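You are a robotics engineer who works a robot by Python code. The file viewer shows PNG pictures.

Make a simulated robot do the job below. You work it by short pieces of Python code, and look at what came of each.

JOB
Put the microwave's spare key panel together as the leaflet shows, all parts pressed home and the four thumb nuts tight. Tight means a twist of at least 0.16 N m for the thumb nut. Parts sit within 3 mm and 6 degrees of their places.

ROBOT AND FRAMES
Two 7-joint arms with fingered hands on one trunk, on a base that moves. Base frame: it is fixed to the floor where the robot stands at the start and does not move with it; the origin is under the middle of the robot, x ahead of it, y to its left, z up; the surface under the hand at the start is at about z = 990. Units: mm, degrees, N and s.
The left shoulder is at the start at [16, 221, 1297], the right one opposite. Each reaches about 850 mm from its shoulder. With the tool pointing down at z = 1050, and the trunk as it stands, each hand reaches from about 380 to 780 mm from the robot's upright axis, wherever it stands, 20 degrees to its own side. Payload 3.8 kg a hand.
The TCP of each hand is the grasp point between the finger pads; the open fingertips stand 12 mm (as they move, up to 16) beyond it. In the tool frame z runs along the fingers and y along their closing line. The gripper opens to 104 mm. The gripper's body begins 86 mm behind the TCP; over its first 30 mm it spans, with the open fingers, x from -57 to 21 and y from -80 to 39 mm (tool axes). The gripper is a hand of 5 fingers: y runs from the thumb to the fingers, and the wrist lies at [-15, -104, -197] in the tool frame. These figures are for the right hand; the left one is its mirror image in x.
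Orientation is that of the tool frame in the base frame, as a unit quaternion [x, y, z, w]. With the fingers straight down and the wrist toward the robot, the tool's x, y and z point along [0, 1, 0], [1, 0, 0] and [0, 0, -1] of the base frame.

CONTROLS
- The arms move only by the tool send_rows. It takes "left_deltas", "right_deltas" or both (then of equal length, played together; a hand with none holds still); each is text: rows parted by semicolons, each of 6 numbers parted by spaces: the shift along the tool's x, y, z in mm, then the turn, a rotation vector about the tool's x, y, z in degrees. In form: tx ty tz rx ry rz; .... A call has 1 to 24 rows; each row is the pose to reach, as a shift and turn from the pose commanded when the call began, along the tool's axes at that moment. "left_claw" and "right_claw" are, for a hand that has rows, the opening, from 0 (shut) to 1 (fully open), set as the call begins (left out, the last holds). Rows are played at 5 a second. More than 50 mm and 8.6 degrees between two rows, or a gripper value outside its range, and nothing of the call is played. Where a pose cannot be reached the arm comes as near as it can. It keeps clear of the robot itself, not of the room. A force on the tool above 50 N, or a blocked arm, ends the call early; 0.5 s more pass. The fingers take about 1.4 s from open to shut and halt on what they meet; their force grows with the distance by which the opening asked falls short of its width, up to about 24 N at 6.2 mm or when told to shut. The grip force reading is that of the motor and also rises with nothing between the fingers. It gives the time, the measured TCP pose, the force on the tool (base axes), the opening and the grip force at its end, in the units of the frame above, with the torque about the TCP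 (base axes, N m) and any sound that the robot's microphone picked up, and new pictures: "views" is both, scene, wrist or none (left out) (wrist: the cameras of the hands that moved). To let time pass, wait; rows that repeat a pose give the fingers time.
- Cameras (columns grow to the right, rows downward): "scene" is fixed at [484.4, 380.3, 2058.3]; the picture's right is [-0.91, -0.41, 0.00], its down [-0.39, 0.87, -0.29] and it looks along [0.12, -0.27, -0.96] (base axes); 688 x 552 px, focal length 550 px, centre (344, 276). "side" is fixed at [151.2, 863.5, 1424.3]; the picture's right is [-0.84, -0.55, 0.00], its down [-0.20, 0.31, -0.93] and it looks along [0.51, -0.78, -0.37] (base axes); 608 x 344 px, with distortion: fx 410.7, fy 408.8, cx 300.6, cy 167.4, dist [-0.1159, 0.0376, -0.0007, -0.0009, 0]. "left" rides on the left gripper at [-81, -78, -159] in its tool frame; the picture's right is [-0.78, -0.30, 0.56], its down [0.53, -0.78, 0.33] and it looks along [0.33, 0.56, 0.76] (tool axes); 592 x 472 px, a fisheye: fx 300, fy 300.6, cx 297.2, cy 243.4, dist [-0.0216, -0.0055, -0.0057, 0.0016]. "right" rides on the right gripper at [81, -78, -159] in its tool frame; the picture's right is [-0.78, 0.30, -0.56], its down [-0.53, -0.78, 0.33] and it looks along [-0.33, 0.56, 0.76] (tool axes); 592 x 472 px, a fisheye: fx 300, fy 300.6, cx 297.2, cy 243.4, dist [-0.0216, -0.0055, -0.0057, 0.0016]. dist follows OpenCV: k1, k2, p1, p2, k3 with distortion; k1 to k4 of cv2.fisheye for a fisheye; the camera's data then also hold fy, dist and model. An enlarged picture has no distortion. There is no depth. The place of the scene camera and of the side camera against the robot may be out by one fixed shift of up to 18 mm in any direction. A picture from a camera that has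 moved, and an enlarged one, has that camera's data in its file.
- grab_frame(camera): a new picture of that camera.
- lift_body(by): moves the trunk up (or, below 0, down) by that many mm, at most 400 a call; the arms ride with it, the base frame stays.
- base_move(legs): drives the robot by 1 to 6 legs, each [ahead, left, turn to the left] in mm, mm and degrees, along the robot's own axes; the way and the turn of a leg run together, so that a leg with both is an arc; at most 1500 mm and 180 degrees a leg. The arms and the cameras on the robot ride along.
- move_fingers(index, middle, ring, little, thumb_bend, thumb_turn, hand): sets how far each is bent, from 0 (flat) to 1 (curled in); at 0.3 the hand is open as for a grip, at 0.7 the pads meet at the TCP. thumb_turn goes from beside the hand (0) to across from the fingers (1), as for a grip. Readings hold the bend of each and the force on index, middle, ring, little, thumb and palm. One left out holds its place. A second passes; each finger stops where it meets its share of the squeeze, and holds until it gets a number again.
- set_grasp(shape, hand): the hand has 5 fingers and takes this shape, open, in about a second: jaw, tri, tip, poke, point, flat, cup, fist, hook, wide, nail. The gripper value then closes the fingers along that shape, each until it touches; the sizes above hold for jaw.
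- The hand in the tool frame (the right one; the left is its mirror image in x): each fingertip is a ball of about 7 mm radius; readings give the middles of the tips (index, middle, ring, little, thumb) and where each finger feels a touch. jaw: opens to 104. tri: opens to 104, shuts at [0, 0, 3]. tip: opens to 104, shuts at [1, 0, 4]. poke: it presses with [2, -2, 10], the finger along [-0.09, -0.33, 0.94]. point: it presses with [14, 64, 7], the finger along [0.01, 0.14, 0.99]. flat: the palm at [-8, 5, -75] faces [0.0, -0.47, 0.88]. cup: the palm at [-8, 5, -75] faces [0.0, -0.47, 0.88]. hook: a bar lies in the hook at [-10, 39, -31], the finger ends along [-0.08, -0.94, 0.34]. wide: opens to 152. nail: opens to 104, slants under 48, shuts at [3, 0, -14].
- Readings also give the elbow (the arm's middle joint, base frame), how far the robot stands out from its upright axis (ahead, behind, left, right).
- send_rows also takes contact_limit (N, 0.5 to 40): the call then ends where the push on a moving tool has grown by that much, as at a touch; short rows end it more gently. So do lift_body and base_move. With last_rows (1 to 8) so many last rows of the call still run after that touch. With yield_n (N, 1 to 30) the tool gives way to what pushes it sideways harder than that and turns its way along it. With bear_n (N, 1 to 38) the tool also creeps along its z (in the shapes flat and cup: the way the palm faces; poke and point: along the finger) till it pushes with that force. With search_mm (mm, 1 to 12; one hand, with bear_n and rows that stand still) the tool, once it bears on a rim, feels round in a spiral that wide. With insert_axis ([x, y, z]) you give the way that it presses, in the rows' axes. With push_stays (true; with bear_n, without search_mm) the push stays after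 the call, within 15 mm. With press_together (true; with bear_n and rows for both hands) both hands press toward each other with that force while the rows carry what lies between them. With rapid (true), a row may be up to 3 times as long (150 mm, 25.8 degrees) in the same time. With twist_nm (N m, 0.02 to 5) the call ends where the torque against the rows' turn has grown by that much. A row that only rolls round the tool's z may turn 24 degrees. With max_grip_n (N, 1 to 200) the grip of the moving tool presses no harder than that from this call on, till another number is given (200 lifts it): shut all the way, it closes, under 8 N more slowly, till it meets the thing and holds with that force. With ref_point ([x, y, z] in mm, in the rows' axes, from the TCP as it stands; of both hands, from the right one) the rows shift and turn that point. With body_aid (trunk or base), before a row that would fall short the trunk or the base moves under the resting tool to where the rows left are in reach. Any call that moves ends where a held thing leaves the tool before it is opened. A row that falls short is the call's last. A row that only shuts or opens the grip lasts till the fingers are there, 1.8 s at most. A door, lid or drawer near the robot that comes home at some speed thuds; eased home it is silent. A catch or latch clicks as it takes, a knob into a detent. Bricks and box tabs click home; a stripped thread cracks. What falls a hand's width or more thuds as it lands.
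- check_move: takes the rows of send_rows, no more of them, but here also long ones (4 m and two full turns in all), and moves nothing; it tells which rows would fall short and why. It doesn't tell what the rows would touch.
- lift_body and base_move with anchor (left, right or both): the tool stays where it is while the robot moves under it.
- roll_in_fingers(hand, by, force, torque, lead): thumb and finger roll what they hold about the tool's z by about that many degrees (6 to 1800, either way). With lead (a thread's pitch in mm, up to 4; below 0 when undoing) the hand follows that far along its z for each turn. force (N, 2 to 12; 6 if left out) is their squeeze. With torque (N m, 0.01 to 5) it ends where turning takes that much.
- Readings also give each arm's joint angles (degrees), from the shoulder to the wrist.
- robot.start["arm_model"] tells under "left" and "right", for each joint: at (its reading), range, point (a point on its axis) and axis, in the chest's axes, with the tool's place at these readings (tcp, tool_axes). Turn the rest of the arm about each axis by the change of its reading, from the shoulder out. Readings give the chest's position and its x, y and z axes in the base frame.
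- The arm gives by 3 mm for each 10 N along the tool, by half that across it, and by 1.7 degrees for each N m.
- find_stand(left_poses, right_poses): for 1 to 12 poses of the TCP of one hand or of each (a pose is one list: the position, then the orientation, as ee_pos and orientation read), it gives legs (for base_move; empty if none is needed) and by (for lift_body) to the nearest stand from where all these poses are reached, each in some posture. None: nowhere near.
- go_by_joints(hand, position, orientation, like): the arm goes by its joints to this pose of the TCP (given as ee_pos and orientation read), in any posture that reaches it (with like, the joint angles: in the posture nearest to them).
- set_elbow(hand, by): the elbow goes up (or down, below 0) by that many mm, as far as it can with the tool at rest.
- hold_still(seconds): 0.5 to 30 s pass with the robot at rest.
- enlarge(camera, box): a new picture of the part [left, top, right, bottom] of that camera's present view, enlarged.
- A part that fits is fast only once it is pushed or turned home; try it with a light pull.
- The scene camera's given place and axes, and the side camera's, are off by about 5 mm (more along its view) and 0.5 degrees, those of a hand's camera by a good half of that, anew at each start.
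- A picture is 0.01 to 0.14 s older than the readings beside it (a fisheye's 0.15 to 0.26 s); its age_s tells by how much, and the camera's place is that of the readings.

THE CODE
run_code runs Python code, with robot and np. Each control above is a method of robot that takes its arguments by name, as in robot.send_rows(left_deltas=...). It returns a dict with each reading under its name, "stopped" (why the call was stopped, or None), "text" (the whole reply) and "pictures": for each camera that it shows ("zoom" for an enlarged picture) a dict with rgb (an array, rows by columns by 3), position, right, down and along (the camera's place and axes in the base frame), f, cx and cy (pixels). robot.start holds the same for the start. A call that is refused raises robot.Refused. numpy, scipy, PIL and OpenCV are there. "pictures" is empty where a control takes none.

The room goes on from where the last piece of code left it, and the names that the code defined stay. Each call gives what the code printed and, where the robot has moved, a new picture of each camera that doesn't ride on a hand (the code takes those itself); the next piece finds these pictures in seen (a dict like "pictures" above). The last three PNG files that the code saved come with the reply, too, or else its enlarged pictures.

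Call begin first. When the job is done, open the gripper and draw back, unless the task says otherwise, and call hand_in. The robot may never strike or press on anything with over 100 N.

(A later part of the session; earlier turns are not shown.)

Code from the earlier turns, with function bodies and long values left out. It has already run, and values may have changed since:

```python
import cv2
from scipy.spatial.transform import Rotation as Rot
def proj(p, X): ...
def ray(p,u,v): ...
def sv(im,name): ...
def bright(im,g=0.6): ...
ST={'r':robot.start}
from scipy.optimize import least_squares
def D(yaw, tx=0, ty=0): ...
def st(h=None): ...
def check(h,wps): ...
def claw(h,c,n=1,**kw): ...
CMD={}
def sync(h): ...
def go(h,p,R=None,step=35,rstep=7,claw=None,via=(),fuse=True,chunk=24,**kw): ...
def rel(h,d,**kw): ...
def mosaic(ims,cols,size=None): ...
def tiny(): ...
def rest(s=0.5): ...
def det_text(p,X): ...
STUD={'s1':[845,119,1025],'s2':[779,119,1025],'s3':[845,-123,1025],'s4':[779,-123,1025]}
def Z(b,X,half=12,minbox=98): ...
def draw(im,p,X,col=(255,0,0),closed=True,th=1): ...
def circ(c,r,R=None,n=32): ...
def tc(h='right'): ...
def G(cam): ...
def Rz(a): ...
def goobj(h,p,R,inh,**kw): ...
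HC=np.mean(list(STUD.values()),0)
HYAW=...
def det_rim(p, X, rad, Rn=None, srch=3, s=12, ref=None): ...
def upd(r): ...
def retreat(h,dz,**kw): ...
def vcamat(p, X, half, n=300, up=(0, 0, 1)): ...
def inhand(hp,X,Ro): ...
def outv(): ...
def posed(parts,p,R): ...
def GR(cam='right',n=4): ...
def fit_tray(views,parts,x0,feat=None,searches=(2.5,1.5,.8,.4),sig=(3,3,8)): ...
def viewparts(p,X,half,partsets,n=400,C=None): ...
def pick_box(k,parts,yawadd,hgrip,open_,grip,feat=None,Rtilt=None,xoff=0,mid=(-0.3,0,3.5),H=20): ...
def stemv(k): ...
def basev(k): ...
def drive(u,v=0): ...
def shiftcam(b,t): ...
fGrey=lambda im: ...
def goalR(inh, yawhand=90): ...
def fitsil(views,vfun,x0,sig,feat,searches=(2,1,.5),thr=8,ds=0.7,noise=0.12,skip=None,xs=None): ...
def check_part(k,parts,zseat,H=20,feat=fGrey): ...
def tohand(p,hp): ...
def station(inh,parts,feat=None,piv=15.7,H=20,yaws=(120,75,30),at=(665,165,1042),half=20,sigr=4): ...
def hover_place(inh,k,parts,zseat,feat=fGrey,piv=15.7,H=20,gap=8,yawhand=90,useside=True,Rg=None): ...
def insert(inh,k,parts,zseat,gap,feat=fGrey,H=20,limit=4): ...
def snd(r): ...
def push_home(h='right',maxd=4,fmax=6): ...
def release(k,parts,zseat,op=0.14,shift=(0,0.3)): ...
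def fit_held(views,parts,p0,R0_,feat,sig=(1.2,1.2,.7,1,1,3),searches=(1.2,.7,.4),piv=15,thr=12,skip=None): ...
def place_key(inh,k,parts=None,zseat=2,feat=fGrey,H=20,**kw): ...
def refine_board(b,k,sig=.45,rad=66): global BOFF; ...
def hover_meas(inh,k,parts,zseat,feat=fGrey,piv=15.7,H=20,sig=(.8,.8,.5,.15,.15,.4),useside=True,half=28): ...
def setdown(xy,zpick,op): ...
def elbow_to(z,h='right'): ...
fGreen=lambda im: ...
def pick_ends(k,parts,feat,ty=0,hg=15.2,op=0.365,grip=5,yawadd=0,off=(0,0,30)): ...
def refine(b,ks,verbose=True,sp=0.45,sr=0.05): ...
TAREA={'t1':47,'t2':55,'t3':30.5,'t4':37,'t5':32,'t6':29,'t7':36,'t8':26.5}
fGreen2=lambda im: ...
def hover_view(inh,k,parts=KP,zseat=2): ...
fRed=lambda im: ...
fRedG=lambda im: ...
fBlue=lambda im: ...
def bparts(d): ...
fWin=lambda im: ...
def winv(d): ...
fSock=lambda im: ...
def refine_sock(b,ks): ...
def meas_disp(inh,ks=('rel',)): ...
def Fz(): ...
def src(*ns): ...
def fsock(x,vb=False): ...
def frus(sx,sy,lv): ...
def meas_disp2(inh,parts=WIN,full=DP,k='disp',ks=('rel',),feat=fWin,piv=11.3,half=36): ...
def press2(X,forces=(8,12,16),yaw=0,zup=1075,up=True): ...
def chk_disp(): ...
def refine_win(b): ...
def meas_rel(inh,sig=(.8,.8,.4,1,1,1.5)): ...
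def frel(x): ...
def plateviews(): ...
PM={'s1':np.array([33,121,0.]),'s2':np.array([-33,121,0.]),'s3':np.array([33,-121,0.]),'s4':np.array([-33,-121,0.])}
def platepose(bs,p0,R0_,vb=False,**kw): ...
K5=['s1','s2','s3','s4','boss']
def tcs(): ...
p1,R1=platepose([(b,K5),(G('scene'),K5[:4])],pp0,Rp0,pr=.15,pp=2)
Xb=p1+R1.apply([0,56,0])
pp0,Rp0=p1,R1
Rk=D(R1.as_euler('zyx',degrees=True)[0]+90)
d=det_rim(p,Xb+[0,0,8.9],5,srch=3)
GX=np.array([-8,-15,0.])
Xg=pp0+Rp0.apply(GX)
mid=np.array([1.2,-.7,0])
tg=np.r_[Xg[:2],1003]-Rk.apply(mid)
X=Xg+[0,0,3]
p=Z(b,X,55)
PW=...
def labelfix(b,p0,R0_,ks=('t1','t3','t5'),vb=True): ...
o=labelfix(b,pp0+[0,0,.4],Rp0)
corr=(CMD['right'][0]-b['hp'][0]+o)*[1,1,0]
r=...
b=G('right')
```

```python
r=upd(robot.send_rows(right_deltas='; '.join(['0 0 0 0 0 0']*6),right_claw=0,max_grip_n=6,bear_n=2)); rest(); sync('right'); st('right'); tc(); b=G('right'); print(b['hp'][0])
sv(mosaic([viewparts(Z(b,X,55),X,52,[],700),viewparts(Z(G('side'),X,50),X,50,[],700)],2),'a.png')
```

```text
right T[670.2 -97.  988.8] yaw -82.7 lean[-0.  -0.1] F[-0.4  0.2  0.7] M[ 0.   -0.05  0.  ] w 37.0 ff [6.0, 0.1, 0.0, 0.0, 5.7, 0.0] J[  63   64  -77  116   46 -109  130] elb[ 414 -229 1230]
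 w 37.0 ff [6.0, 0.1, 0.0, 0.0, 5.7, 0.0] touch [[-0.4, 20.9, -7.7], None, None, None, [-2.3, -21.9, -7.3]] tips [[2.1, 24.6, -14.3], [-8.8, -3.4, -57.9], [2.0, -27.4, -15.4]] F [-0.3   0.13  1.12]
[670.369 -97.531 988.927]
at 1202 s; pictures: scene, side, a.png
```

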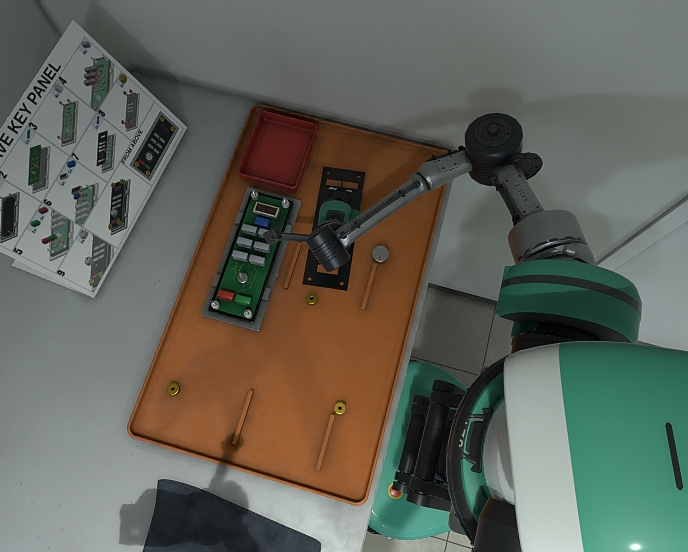

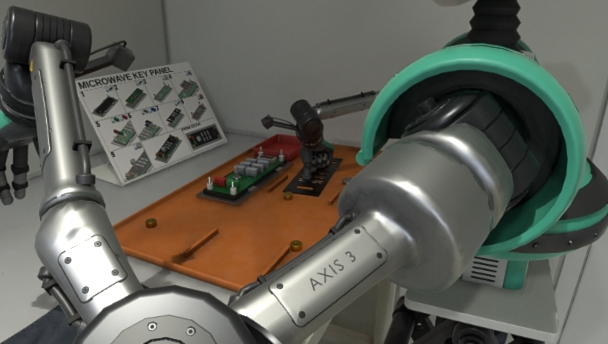

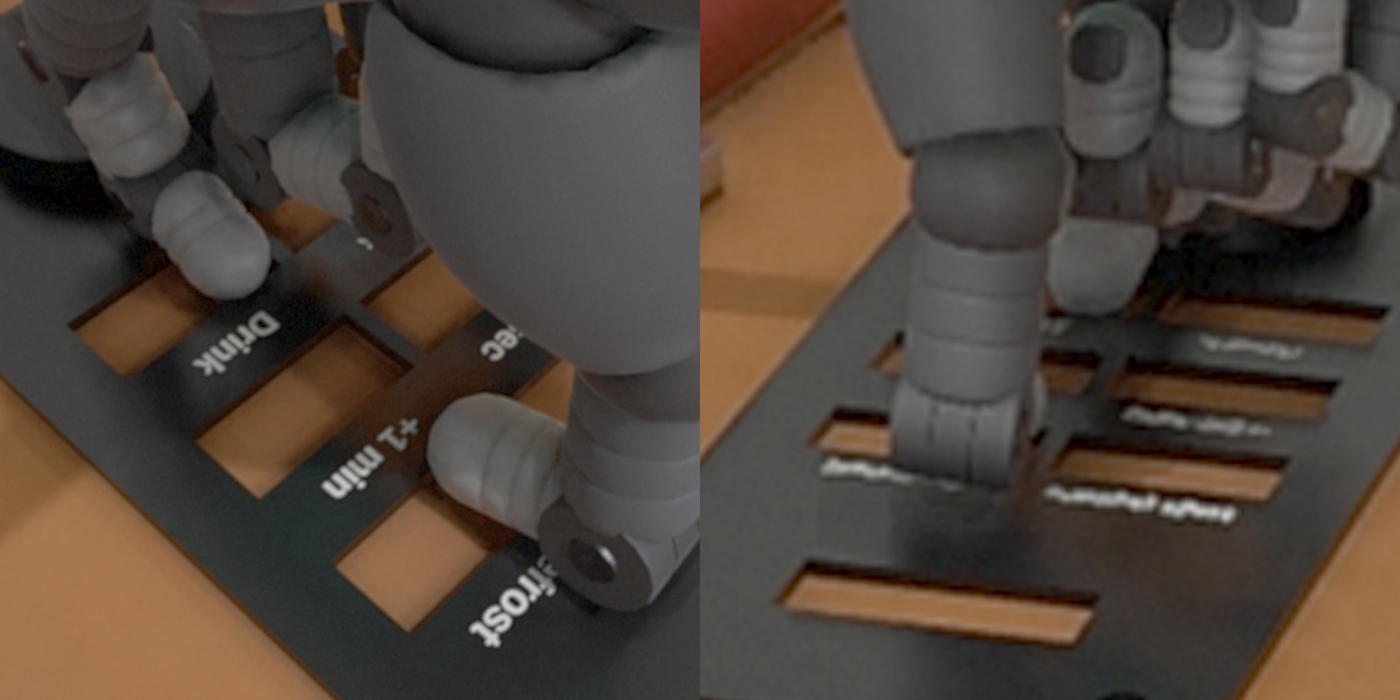

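```python
inh=inhand(b['hp'],pp0+[0,0,.4],Rp0); print(inh[0])
claw('right',0,2,max_grip_n=9); tcs()
rel('right',[0,0,6],step=2,fuse=False)
def pmeas(inh,side=(),**kw):
    b=G('right'); hp=b['hp']; p0,R0_=hp[0]+hp[1].apply(inh[0]),hp[1]*inh[1]
    p1,R1=platepose([(b,K5),(G('scene'),K5),(G('side'),side)],p0,R0_,**kw); ih=inhand(hp,p1,R1)
    print('  in hand',np.round(ih[0],2),np.round(np.degrees((ih[1]*Rot.from_euler('y',np.pi)).as_rotvec()),2)); return ih,p1,R1,b
for i in range(2):
    rest(1.5); tc(); inh,p1,R1,b=pmeas(inh,side=('s3','s4'),vb=(i==0),srch=5)
X=Xg+[0,0,5]; sv(mosaic([viewparts(Z(b,X,55),X,52,[(posed(PW,p1,R1),(255,0,0))],700),viewparts(Z(G('side'),X,90),X,90,[(posed(PW,p1,R1),(255,0,0))],700)],2),'a.png')
```

```text
[-7.251 14.295 -9.516]
  w 36.5 [7.8, 0.0, 0.1, 0.0, 7.4, 0.0] [[20.4, -7.7], None, None, None, [-22.3, -7.0]] [-0.23 -0.04  1.18]
 w 36.5 ff [6.9, 0.0, 0.0, 0.1, 7.3, 0.0] touch [[-1.1, 21.6, -8.2], None, None, None, [-2.1, -22.7, -6.2]] tips [[1.8, 26.0, -13.1], [-8.8, -3.4, -57.9], [1.5, -26.7, -14.8]] F [-0.1  -0.17 -0.92]
    right s1 [ 1.65  2.69 -0.  ] [14.04  3.7  34.  ]
    right s2 [ 1.06  4.03 -0.  ] [31.6   3.49 60.  ]
    right s4 [-0.31 -0.36  0.  ] [30.9   3.55 60.  ]
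    right boss [ 2.01  4.58 -0.  ] [ 6.06  4.77 41.  ]
    scene s1 [ 0.28  0.68 -0.  ] [24.01  3.48 60.  ]
    scene s2 [-0.12  1.25 -0.  ] [23.56  3.49 60.  ]
    scene s3 [-0.47 -0.56  0.  ] [20.54  3.37 60.  ]
    scene s4 [-0.7  -0.26  0.  ] [24.01  3.44 60.  ]
    scene boss [ 0.04  0.34 -0.  ] [14.34  4.86 46.  ]
    side s3 [ 0.33 -2.77  0.  ] [ 8.58  3.46 57.  ]
    side s4 [-0.54 -0.78  0.  ] [15.07  3.53 60.  ]
 plate [ 665.95 -113.44 1002.52] ypr [-172.54    0.67    0.57] err 0.22 sd [0.04 0.06 0.09 0.03 0.14 0.02] ['ri:s1', 'ri:s2', 'ri:s4', 'sc:s1', 'sc:s2', 'sc:s3', 'sc:s4', 'sc:boss', 'si:s4']
  in hand [-7.34 14.65 -8.45] [ 0.75 -0.56 -0.11]
 w 36.5 ff [6.9, 0.0, 0.1, 0.0, 7.3, 0.1] touch [[-1.1, 21.3, -8.2], None, None, None, [-1.7, -22.5, -6.6]] tips [[1.8, 26.0, -13.1], [-8.8, -3.4, -57.9], [1.5, -26.7, -14.8]] F [ 0.22 -0.11 -0.75]
 plate [ 665.94 -113.47 1002.52] ypr [-172.54    0.7     0.57] err 0.23 sd [0.04 0.06 0.09 0.03 0.14 0.02] ['ri:s1', 'ri:s2', 'ri:s4', 'sc:s1', 'sc:s2', 'sc:s3', 'sc:s4', 'sc:boss', 'si:s4']
  in hand [-7.35 14.68 -8.45] [ 0.75 -0.59 -0.12]
at 1206 s; pictures: scene, side, a.png
```

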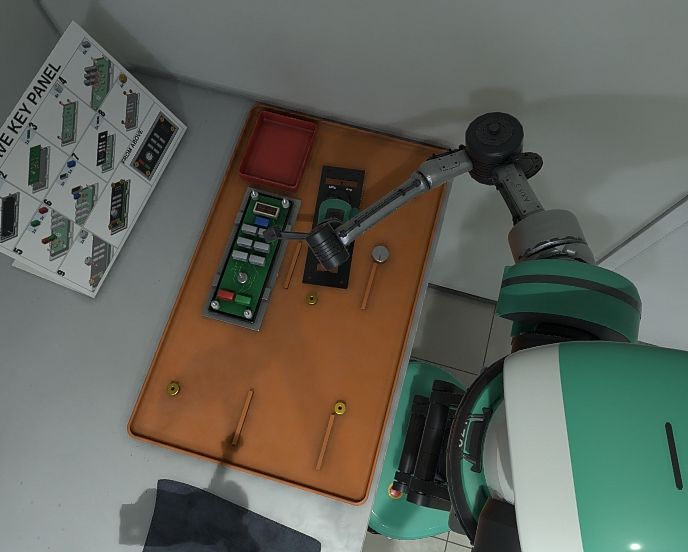

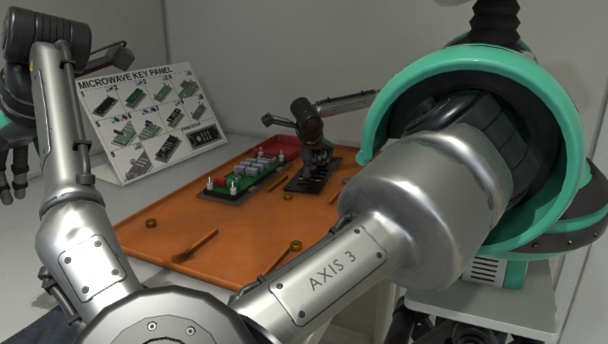

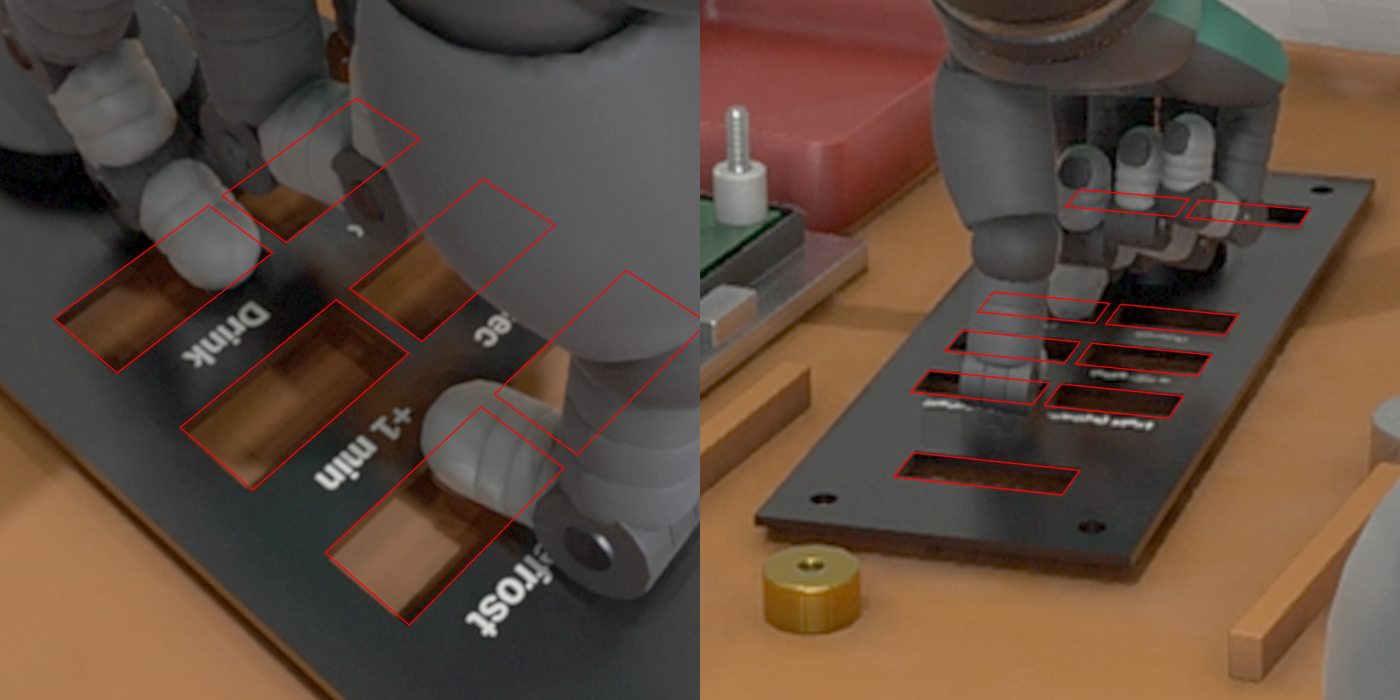

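```python
rel('right',[0,0,4],step=2,fuse=False)
rows=['0 0 -5 0 0 0','0 0 0 0 0 0','0 0 -5 0 0 0','0 0 0 0 0 0','0 0 -5 0 0 3','0 0 -5 0 0 -3','0 0 -5 0 0 3','0 0 -5 0 0 -3','0 0 -5 0 0 0','5 0 -5 0 0 0','-5 0 -5 0 0 0','0 0 -5 0 0 0','0 0 0 0 0 0']
upd(robot.send_rows(right_deltas='; '.join(rows))); rest(4); tc(); sync('right'); st('right')
inh,p1,R1,b=pmeas(inh,side=('s3','s4'),srch=5); tiny()
```

```text
w 36.1 ff [7.0, 0.0, 0.0, 0.0, 7.3, 0.0] touch [[-0.5, 21.5, -8.2], None, None, None, [-1.7, -23.6, -7.2]] tips [[1.8, 26.0, -13.1], [-8.8, -3.4, -57.9], [1.5, -26.7, -14.8]] F [-0.1   0.07 -0.75]
right T[670.3 -97.1 999.6] yaw -82.5 lean[ 0.1 -0. ] F[ 0.7 -0.5 -1.2] M[ 0.02 -0.    0.03] w 36.1 ff [7.0, 0.0, 0.0, 0.0, 7.3, 0.0] J[  63   64  -75  116   46 -110  129] elb[ 415 -231 1229]
 plate [ 665.47 -112.73 1006.4 ] ypr [-173.27    0.02    0.56] err 0.72 sd [0.05 0.07 0.15 0.04 0.21 0.02] ['ri:s2', 'ri:s4', 'sc:s1', 'sc:s2', 'sc:s3', 'sc:s4', 'sc:boss', 'si:s4']
  in hand [-7.84 14.62 -7.19] [ 0.61 -0.06  0.72]
at 1214 s; pictures: scene, side, t.png
```

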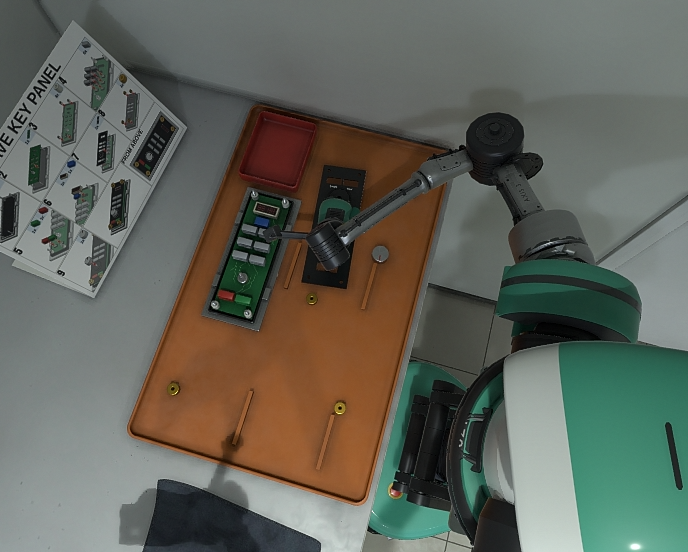

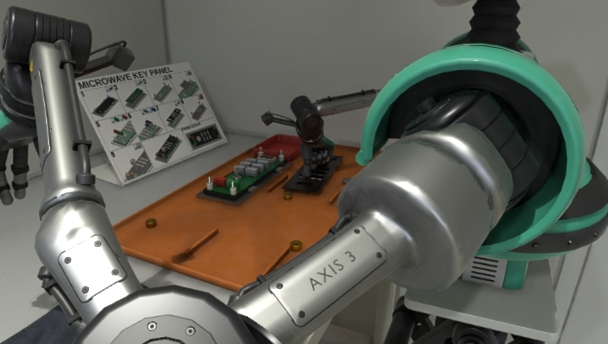

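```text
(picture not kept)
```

```python
def hsnap():
    b=G('right'); hp=b['hp']; out={}
    for k in ['s2','s4','t1','t3','t5']:
        X=hp[0]+hp[1].apply(inh[0]+inh[1].apply(PM[k])); p=Z(b,X,16)
        if p is None: continue
        d=det_rim(p,X,3.5,hp[1]*inh[1],srch=4) if k[0]=='s' else det_text(p,X)
        if d is not None: out[k]=np.round(hp[1].inv().apply(d[0]-X),2).tolist()
    return out
inh,p1,R1,b=pmeas(inh,side=('s3','s4'),srch=4,vb=True)
print(hsnap())
upd(robot.send_rows(right_deltas='; '.join(rows))); rest(4); tc(); sync('right'); print(hsnap())
X=Xg+[0,0,10]; b=G('right'); sv(mosaic([viewparts(Z(b,X,55),X,52,[(posed(PW,p1,R1),(255,0,0))],700),viewparts(Z(G('side'),X,90),X,90,[(posed(PW,p1,R1),(255,0,0))],700)],2),'a.png')
```

```text
right s1 [ 0.1  -1.97 -0.02] [ 9.45  3.45 39.  ]
    right s2 [ 0.64 -0.32 -0.  ] [25.74  3.58 60.  ]
    right s4 [0.3  0.21 0.  ] [30.53  3.56 60.  ]
    right boss [1.78 1.84 0.02] [ 6.42  4.8  40.  ]
    scene s1 [-0.22 -0.11 -0.  ] [26.11  3.52 60.  ]
    scene s2 [-0.4   0.24  0.  ] [25.47  3.52 60.  ]
    scene s3 [ 0.03 -0.06 -0.  ] [26.4   3.45 60.  ]
    scene s4 [-0.17  0.05  0.  ] [26.71  3.45 60.  ]
    scene boss [-0.11 -0.03 -0.  ] [13.62  4.87 47.  ]
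    side s3 [ 1.06 -2.53 -0.03] [ 7.    3.34 52.  ]
    side s4 [ 0.05 -0.34 -0.  ] [14.35  3.52 60.  ]
 plate [ 665.47 -112.72 1006.45] ypr [-173.28    0.11    0.56] err 0.67 sd [0.05 0.07 0.15 0.04 0.21 0.02] ['ri:s2', 'ri:s4', 'sc:s1', 'sc:s2', 'sc:s3', 'sc:s4', 'sc:boss', 'si:s4']
  in hand [-7.84 14.61 -7.24] [ 0.62 -0.15  0.72]
{'s2': [0.59, 0.44, 0.01], 's4': [0.33, -0.15, -0.0], 't1': [3.81, 0.1, 0.01], 't3': [3.59, 0.51, 0.01], 't5': [0.77, 0.75, 0.0]}
 w 36.1 ff [7.4, 0.1, 0.0, 0.0, 7.8, 0.0] touch [[-2.8, 21.4, -6.9], None, None, None, [-1.8, -22.4, -6.9]] tips [[1.8, 26.0, -13.1], [-8.8, -3.4, -57.9], [1.5, -26.5, -14.6]] F [-0.07  0.18 -0.74]
{'s2': [3.24, -1.11, -0.0], 's4': [-2.4, -0.6, -0.01], 't1': [2.63, -0.1, 0.01], 't3': [2.85, 0.23, 0.01], 't5': [0.64, 0.48, 0.0]}
at 1221 s; pictures: scene, side, a.png
```

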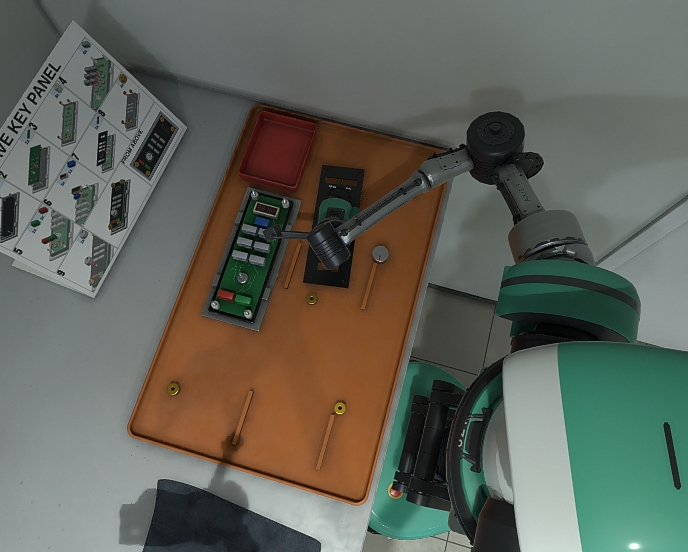

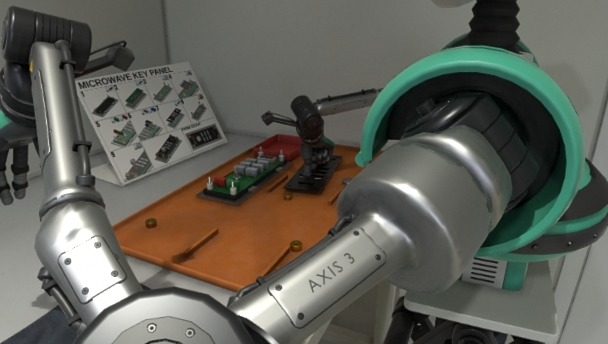

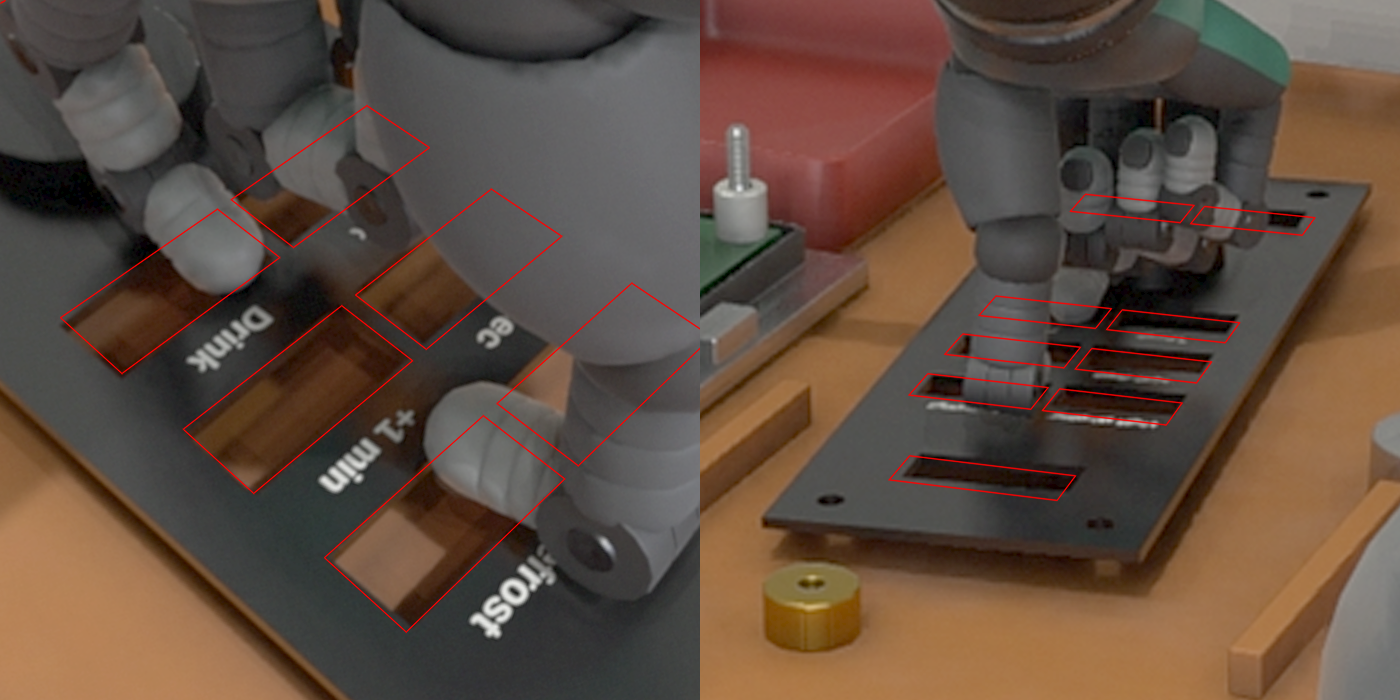

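```python
def held():
    f=ST['r']['right_finger forces']; 
    if f[0]<3 or f[4]<3: tc(); raise RuntimeError('grip')
upd(robot.set_elbow(hand='right',by=20)); rest(); sync('right'); held()
go('right',[672,-105,1030],step=4,chunk=8); st('right'); held(); print(outv())
go('right',[695,-95,1060],step=5,chunk=8); st('right'); held(); tcs()
inh,p1,R1,b=pmeas(inh,side=('s4',),srch=5)
for X,yw in [([740,-55,1060],-40),([770,-25,1060],0),([790,-18,1060],45),([798,-16.5,1060],90)]:
    r=go('right',X,D(yw),step=6,rstep=3); st('right'); held(); tcs()
    if r['stopped']: break
rest(); inh,p1,R1,b=pmeas(inh,side=('s1','s2'),srch=5,vb=True); tiny()
```

```text
right T[ 670.4 -105.1 1029.5] yaw -82.3 lean[ 0.1 -0. ] F[ 0.3  0.3 -1. ] M[0.02 0.03 0.02] w 36.1 ff [8.0, 0.0, 0.1, 0.0, 8.0, 0.1] J[  75   67  -84  118   52 -110  129] elb[ 409 -235 1261]
-305
right T[ 696.7  -92.9 1059.5] yaw -82.4 lean[0. 0.] F[-0.3  0.6 -0.9] M[ 0.04 -0.03  0.  ] w 36.1 ff [7.9, 0.0, 0.0, 0.0, 8.0, 0.0] J[  78   63  -82  113   54 -113  126] elb[ 431 -223 1263]
  w 36.1 [7.9, 0.0, 0.0, 0.0, 8.0, 0.0] [[21.0, -8.0], None, None, None, [-21.8, -6.9]] [-0.31  0.65 -0.9 ]
 plate [ 689.3  -109.93 1068.15] ypr [-173.83    0.75    0.66] err 0.71 sd [0.05 0.07 0.15 0.04 0.21 0.02] ['ri:s2', 'ri:s4', 'sc:s1', 'sc:s2', 'sc:s3', 'sc:s4', 'si:s4']
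  in hand [-8.5  14.67 -7.98] [ 0.73 -0.73  1.47]
right T[ 739.8  -55.9 1060.4] yaw -40.8 lean[0. 0.] F[ 0.2  0.1 -1.2] M[ 0.01 -0.02  0.  ] w 36.1 ff [8.6, 0.1, 0.0, 0.1, 8.3, 0.0] J[ 81  66 -85 117  47 -89  92] elb[ 419 -234 1269]
  w 36.1 [8.6, 0.1, 0.0, 0.1, 8.3, 0.0] [[20.6, -7.7], None, None, None, [-21.9, -6.9]] [ 0.21  0.07 -1.2 ]
right T[ 770.4  -24.9 1061.1] yaw -0.3 lean[ 0.1 -0.2] F[ 0.9 -1.2 -1.9] M[0.01 0.03 0.02] w 36.1 ff [8.6, 0.0, 0.0, 0.1, 8.4, 0.0] J[ 80  69 -84 112  57 -62  51] elb[ 407 -239 1277]
  w 36.1 [8.6, 0.0, 0.0, 0.1, 8.4, 0.0] [[21.1, -7.9], None, None, None, [-22.3, -7.8]] [ 0.94 -1.24 -1.9 ]
right T[ 790.3  -19.4 1060.8] yaw 44.9 lean[0.2 0.1] F[-0.3 -0.4 -0.6] M[-0.01  0.03  0.01] w 36.1 ff [8.5, 0.0, 0.1, 0.0, 8.4, 0.0] J[ 81  65 -83  94  98 -53 -21] elb[ 424 -231 1270]
  w 36.1 [8.5, 0.0, 0.1, 0.0, 8.4, 0.0] [[21.3, -8.6], None, None, None, [-22.3, -6.4]] [-0.25 -0.37 -0.6 ]
right T[ 798.3  -17.4 1060.1] yaw 89.7 lean[ 0.1 -0. ] F[ 0.9  0.2 -0.6] M[-0.01  0.01  0.01] w 36.1 ff [8.4, 0.0, 0.0, 0.1, 8.4, 0.1] J[ 79  49 -76  65 116 -81 -77] elb[ 487 -179 1256]
  w 36.1 [8.4, 0.0, 0.0, 0.1, 8.4, 0.1] [[20.5, -7.8], None, None, None, [-21.1, -7.3]] [ 0.93  0.17 -0.6 ]
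    right s1 [-3.8  -0.38 -0.05] [ 9.15  3.48 34.  ]
    right s2 [-3.13 -0.08 -0.04] [22.6  3.6 60. ]
    right s4 [ 2.46 -0.91  0.04] [24.94  3.54 56.  ]
    right boss [-3.79 -4.6   0.01] [ 7.02  4.97 51.  ]
    scene s1 [-4.11  1.04 -0.07] [26.29  3.46 60.  ]
    scene s2 [-3.8  -0.6  -0.04] [22.72  3.48 60.  ]
    scene s3 [-3.49  0.59 -0.05] [ 7.78  3.49 54.  ]
    scene s4 [ 1.42 -0.8   0.03] [25.81  3.47 60.  ]
    scene boss [-2.36  0.17 -0.03] [28.57  4.91 60.  ]
    side s1 [-4.67  2.07 -0.09] [14.64  3.43 60.  ]
    side s2 [-2.42 -1.76 -0.01] [15.08  3.42 60.  ]
 plate [ 805.29   -2.38 1068.27] ypr [-0.47  0.3  -0.84] err 0.46 sd [0.07 0.06 0.19 0.09 0.13 0.04] ['ri:s2', 'ri:s4', 'sc:s1', 'sc:s2', 'sc:s4', 'sc:boss', 'si:s1', 'si:s2']
  in hand [-7.48 14.79 -8.06] [0.83 0.35 0.23]
at 1241 s; pictures: scene, side, t.png
```

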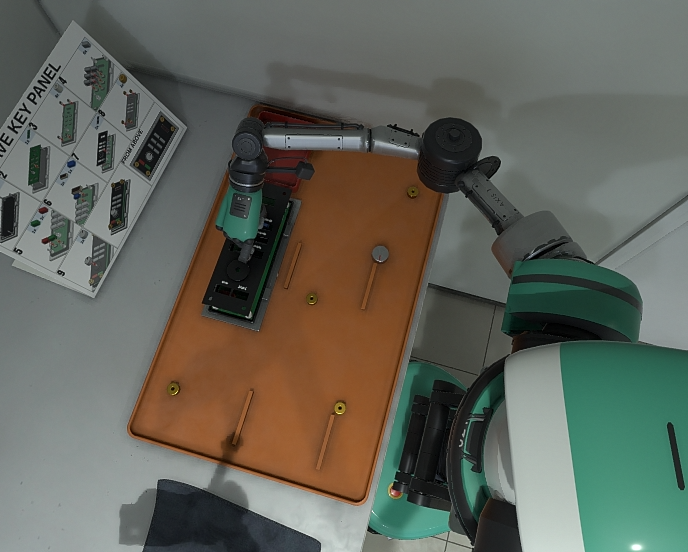

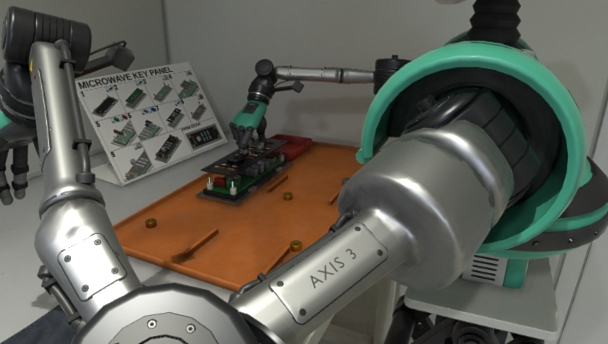

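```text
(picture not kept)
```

```python
def pmeas2(inh,srch=3,vb=False,cams={'right':['s2','s4','s1'],'scene':['s1','s2','s4','boss','s3'],'side':['s1','s2','boss']}):
    rest(); B={c:G(c) for c in cams}; hp=B['right']['hp']; p0,R0_=hp[0]+hp[1].apply(inh[0]),hp[1]*inh[1]; obs=[]
    for c,ks in cams.items():
        for k in ks:
            X=p0+R0_.apply(PM[k]); p=Z(B[c],X,14); rad=5 if k=='boss' else 3.5
            d=det_rim(p,X,rad,R0_,srch=srch) if p else None
            if vb and d: print('   ',c,k,np.round(d[0]-X,2),np.round(d[1:],2))
            if d is not None and d[1]>12 and abs(d[2]-rad)<.25 and d[3]>=45: obs.append((*ray(p,*proj(p,d[0])[0]),k,c))
    o=np.array([a[0] for a in obs]); w=np.array([a[1] for a in obs]); M=np.array([PM[a[2]] for a in obs]); isr=np.array([a[3]=='right' for a in obs])[:,None]
    def f(x):
        X=p0+x[:3]+(Rot.from_rotvec(np.radians(x[3:6]))*R0_).apply(M); d=X-o-isr*x[6:9]; e=d-w*(d*w).sum(1,keepdims=True)
        return np.r_[e.ravel()/.15,x[:3]/[2,2,.6],x[3:6]/[.4,.6,2],x[6:9]/.5]
    s=least_squares(f,np.zeros(9),loss='soft_l1'); x=s.x; p1=p0+x[:3]; R1=Rot.from_rotvec(np.radians(x[3:6]))*R0_
    print(' plate-HC',np.round(p1-[HC[0],HC[1],0],2),'rot u,v,z',np.round(np.degrees((R1*Rz(-HYAW)).as_rotvec()),2),'err',round(np.abs(s.fun[:-9]).max()*.15,2),[a[3][:2]+':'+a[2] for a in obs])
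    print('   holes-studs',{k:np.round(p1+R1.apply(PM[k])-[0,0,2.3]-STUD[k],1).tolist() for k in STUD})
    return inhand((hp[0]+x[6:9],hp[1]),p1,R1),p1,R1,B
def pmove(p1,R1,z,gain=.85,off=(0,0),**kw):
    ic=inhand(CMD['right'],p1,R1); Rt=Rot.from_rotvec(gain*(Rz(HYAW)*R1.inv()).as_rotvec())*R1; pt=np.r_[p1[:2]+gain*(np.array(HC[:2])+off-p1[:2]),z]
    return goobj('right',pt,Rt,ic,fuse=False,**kw)
inh,p1,R1,B=pmeas2(inh,vb=True)
pmove(p1,R1,1058,gain=1,step=3); held(); inh,p1,R1,B=pmeas2(inh)
pmove(p1,R1,1057); held(); inh,p1,R1,B=pmeas2(inh); tiny()
```

```text
right s2 [ 0.35 -0.24  0.  ] [23.38  3.61 60.  ]
    right s4 [ 0.53 -0.1  -0.  ] [25.96  3.55 56.  ]
    right s1 [ 0.51 -0.18  0.  ] [ 9.14  3.54 32.  ]
    scene s1 [-0.21  0.05  0.  ] [23.78  3.4  60.  ]
    scene s2 [-0.26 -0.    0.  ] [18.77  3.48 60.  ]
    scene s4 [-0.42  0.24 -0.  ] [27.61  3.48 60.  ]
    scene boss [-0.29 -0.06  0.  ] [28.56  4.92 60.  ]
    scene s3 [-2.04  1.19 -0.01] [ 7.72  3.34 58.  ]
    side s1 [ 0.14 -0.28  0.  ] [14.6   3.46 60.  ]
    side s2 [ 0.53 -0.27  0.  ] [16.    3.41 60.  ]
    side boss [ 0.18 -0.13  0.  ] [10.03  4.91 60.  ]
 plate-HC [  -1.05   -0.83 1068.27] rot u,v,z [-0.75  0.28 -0.77] err 0.37 ['ri:s2', 'ri:s4', 'sc:s1', 'sc:s2', 'sc:s4', 'sc:boss', 'si:s1', 'si:s2']
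   holes-studs {'s1': [0.8, -1.0, 18.2], 's2': [0.4, -0.4, 18.5], 's3': [-2.7, -1.3, 21.4], 's4': [-2.7, -0.6, 21.7]}
 plate-HC [   0.58   -0.19 1057.47] rot u,v,z [-0.17  0.17  0.23] err 0.34 ['ri:s2', 'ri:s4', 'sc:s1', 'sc:s2', 'sc:s4', 'sc:boss', 'si:s1', 'si:s2']
   holes-studs {'s1': [0.3, 0.2, 8.7], 's2': [-0.1, -0.3, 8.9], 's3': [1.1, -0.1, 9.4], 's4': [1.1, -0.5, 9.6]}
 plate-HC [  -0.55   -0.25 1056.86] rot u,v,z [-0.11  0.21  0.2 ] err 0.31 ['ri:s2', 'ri:s4', 'sc:s1', 'sc:s2', 'sc:s4', 'sc:boss', 'si:s1', 'si:s2']
   holes-studs {'s1': [-0.8, 0.1, 8.2], 's2': [-1.2, -0.3, 8.5], 's3': [-0.1, -0.2, 8.7], 's4': [-0.1, -0.6, 8.9]}
at 1245 s; pictures: scene, side, t.png
```

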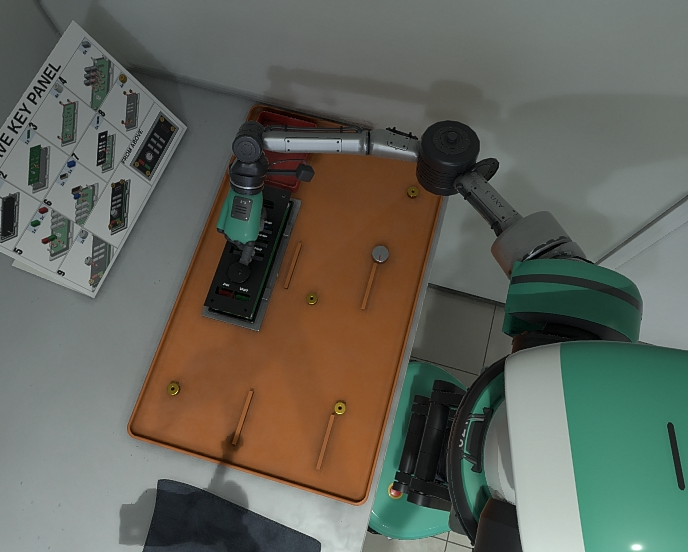

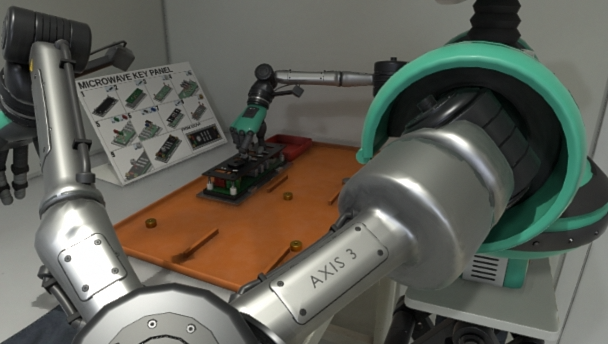

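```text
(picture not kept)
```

```python
r=pmove(p1,R1,1050,gain=.7,step=1.5,contact_limit=1.5); held(); inh,p1,R1,B=pmeas2(inh); tcs()
def holeviews(B,p1,R1,L=(('right','s2'),('right','s4'),('scene','s1'),('scene','s2'),('scene','s4'),('scene','boss'),('side','s1'),('side','s2'))):
    ims=[]
    for c,k in L:
        X=p1+R1.apply(PM[k]); p=Z(B[c],X,12); q=vcamat(p,X,10,330); im=bright(q['rgb'],.5).copy(); draw(im,q,circ(X,5 if k=='boss' else 3.5,R1)); cv2.putText(im,c+' '+k,(5,18),0,.6,(255,255,0),1); ims.append(im)
    sv(mosaic(ims,4),'a.png')
holeviews(B,p1,R1)
```

```text
plate-HC [   0.42    0.7  1050.5 ] rot u,v,z [-0.03 -0.22 -0.23] err 0.39 ['ri:s2', 'ri:s4', 'sc:s1', 'sc:s2', 'sc:s4', 'sc:boss', 'si:s1', 'si:s2']
   holes-studs {'s1': [1.1, 0.8, 2.2], 's2': [0.7, 0.9, 2.0], 's3': [-0.1, 0.5, 2.4], 's4': [-0.1, 0.6, 2.1]}
  w 36.1 [8.5, 0.0, 0.0, 0.1, 8.5, 0.0] [[20.8, -8.5], None, None, None, [-22.1, -7.2]] [ 0.33 -0.1  -0.95]
at 1247 s; pictures: scene, side, a.png
```

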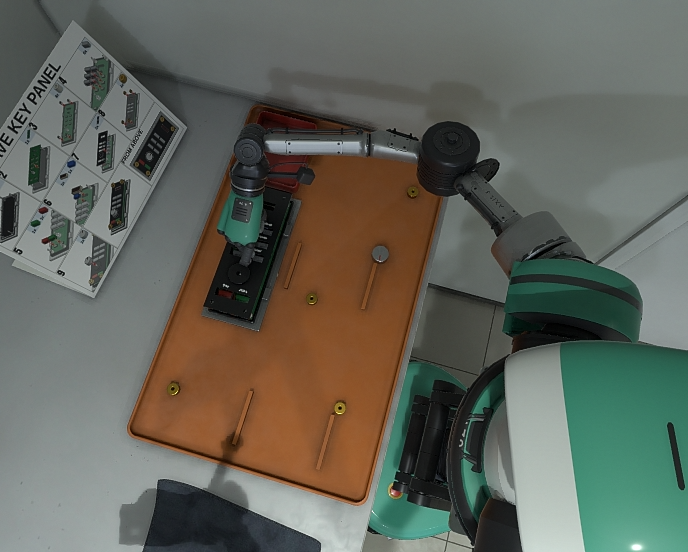

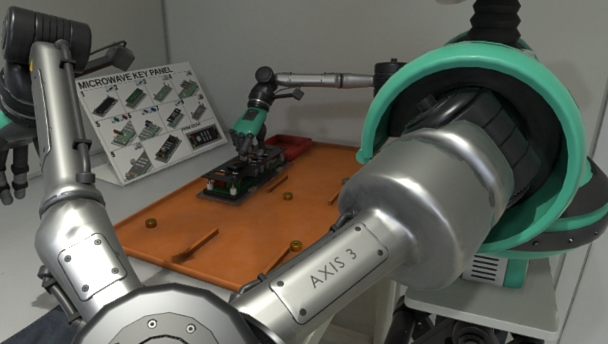

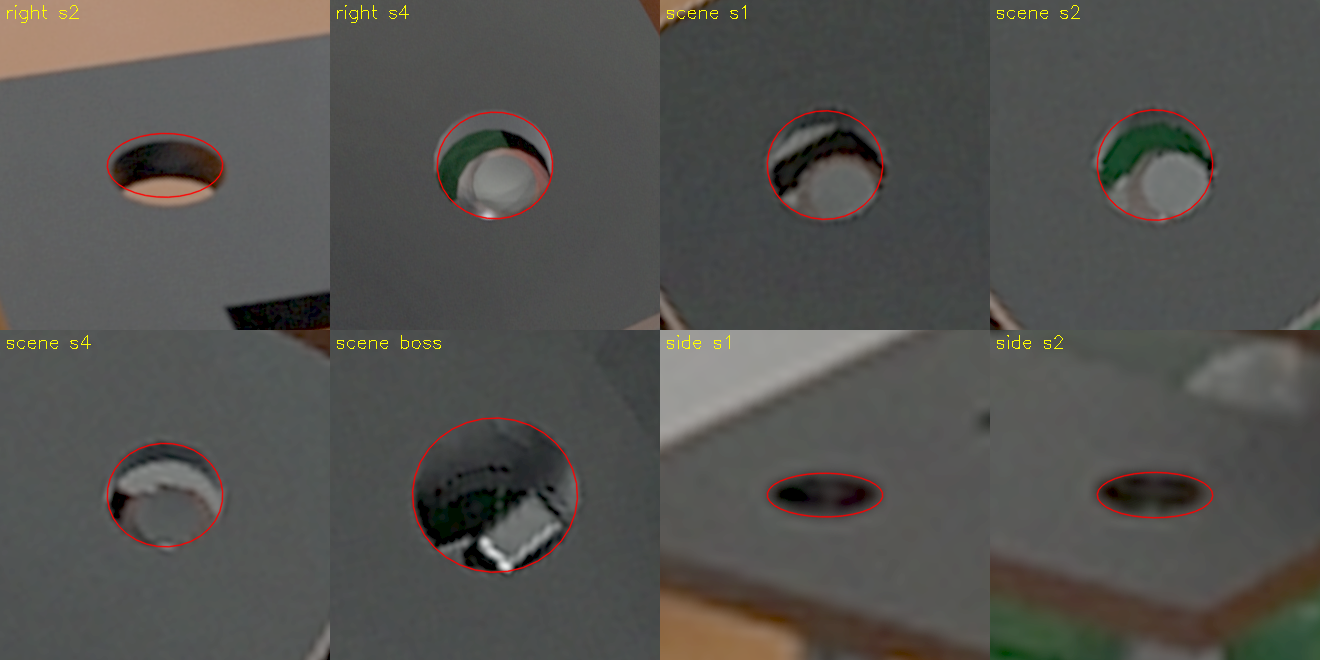

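```python
r=pmove(p1,R1,1049.5,gain=.7); held(); inh,p1,R1,B=pmeas2(inh)
err=max(np.linalg.norm((p1+R1.apply(PM[k])-STUD[k])[:2]) for k in STUD); print(err)
if err<1.15:
    r=rel('right',[0,0,1044.5-p1[2]],step=.7,contact_limit=1.5,fuse=False); rest(); tc(); held()
    inh,p1,R1,B=pmeas2(inh)
holeviews(B,p1,R1)
```

```text
plate-HC [  -0.18    0.58 1049.4 ] rot u,v,z [ 0.39 -0.11  0.26] err 0.37 ['ri:s2', 'ri:s4', 'sc:s1', 'sc:s2', 'sc:s4', 'sc:boss', 'si:s1', 'si:s2']
   holes-studs {'s1': [-0.5, 1.0, 2.0], 's2': [-0.9, 0.4, 1.9], 's3': [0.4, 0.7, 0.3], 's4': [0.4, 0.2, 0.2]}
1.1217557111524092
 w 36.1 ff [8.4, 0.0, 0.0, 0.1, 8.2, 0.1] touch [[-2.8, 20.8, -8.5], None, None, None, [-2.5, -22.1, -7.0]] tips [[1.3, 26.1, -12.4], [-8.8, -3.4, -57.9], [0.8, -26.7, -14.4]] F [-0.12  0.25 -0.22]
 plate-HC [   0.12    0.03 1044.22] rot u,v,z [ 0.43 -0.06  0.24] err 0.08 ['ri:s2', 'ri:s4', 'sc:s1', 'sc:s2', 'sc:s4', 'sc:boss']
   holes-studs {'s1': [-0.2, 0.4, -3.2], 's2': [-0.6, -0.1, -3.2], 's3': [0.6, 0.1, -5.0], 's4': [0.6, -0.3, -5.0]}
at 1251 s; pictures: scene, side, a.png
```

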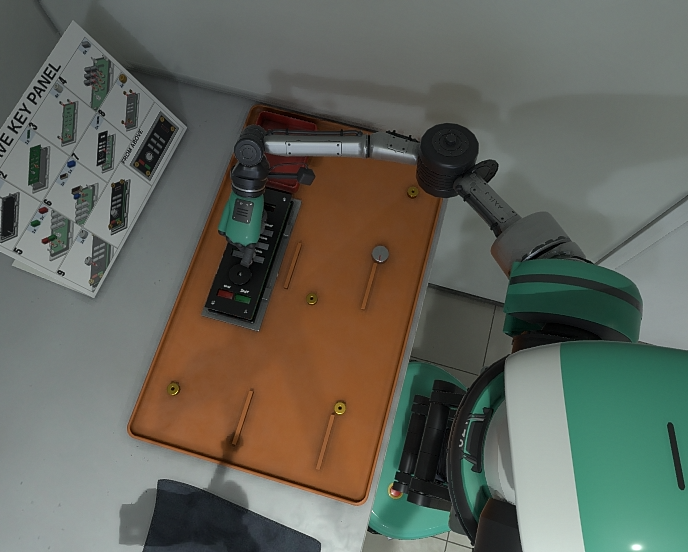

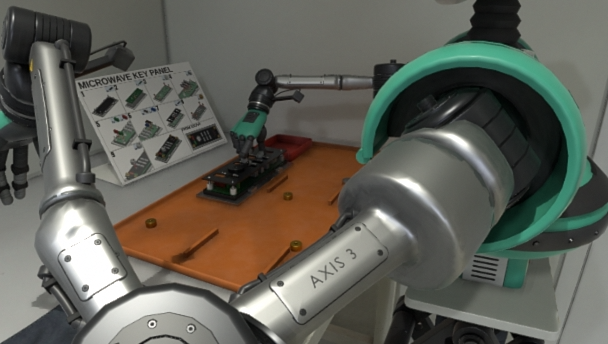

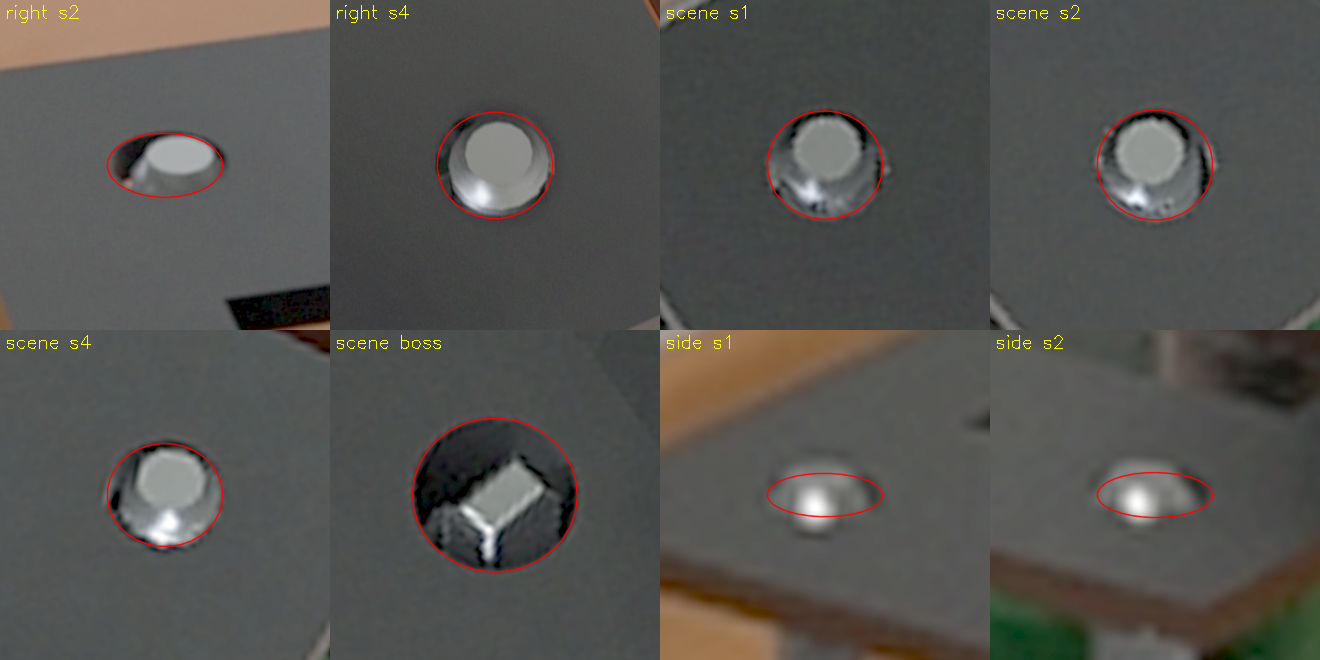

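```python
r=rel('right',[0,0,-4.2],step=.7,contact_limit=1.5,fuse=False); rest(); tc(); st('right')
inh,p1,R1,B=pmeas2(inh)
if p1[2]<1042.5:
    claw('right',.41,3); rest(); tc()
    r=rel('right',[0,0,8],step=1.5,contact_limit=2,fuse=False); tc(); r=rel('right',[0,0,45],step=8,contact_limit=3); rest()
    PSEAT=np.array([HC[0],HC[1],1031.8]); sd=G('side'); sets=[(posed(PW,PSEAT,Rz(HYAW)),(255,0,0))]
    b=G('right')
    sv(mosaic([viewparts(Z(sd,PSEAT+[0,20,0],100),PSEAT+[0,20,0],100,sets,700),viewparts(Z(b,PSEAT+[0,10,0],80),PSEAT+[0,10,0],80,sets,700)],2),'a.png')
```

```text
w 36.1 ff [8.1, 0.0, 0.1, 0.1, 8.3, 0.1] touch [[-2.8, 20.8, -7.9], None, None, None, [-2.5, -22.4, -6.6]] tips [[1.3, 26.1, -12.4], [-8.8, -3.4, -57.9], [0.8, -26.7, -14.4]] F [ 0.2  -0.14 -0.68]
right T[ 799.   -16.4 1032.5] yaw 90.7 lean[0.6 1.1] F[ 0.2  0.1 -0.7] M[-0.02  0.   -0.01] w 36.1 ff [8.1, 0.0, 0.1, 0.1, 8.3, 0.1] J[ 75  48 -75  63 117 -80 -81] elb[ 487 -177 1245]
 plate-HC [  -0.15    0.04 1039.87] rot u,v,z [ 0.75 -0.79 -0.14] err 0.35 ['sc:s1', 'sc:s2', 'sc:boss']
   holes-studs {'s1': [0.3, 0.2, -6.4], 's2': [-0.1, 0.1, -7.3], 's3': [-0.4, -0.1, -9.5], 's4': [-0.4, -0.1, -10.5]}
 w 41.8 ff [0.1, 0.1, 0.0, 0.0, 0.0, 0.1] touch None tips [[1.9, 28.2, -12.5], [-8.3, -3.9, -46.7], [0.5, -30.0, -15.3]] F [ 0.14  0.09 -0.22]
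 w 41.8 ff [0.0, 0.0, 0.0, 0.0, 0.0, 0.1] touch None tips [[1.9, 28.2, -12.5], [-8.3, -3.9, -46.7], [0.5, -30.0, -15.3]] F [-0.49 -0.64  0.5 ]
at 1260 s; pictures: scene, side, a.png
```

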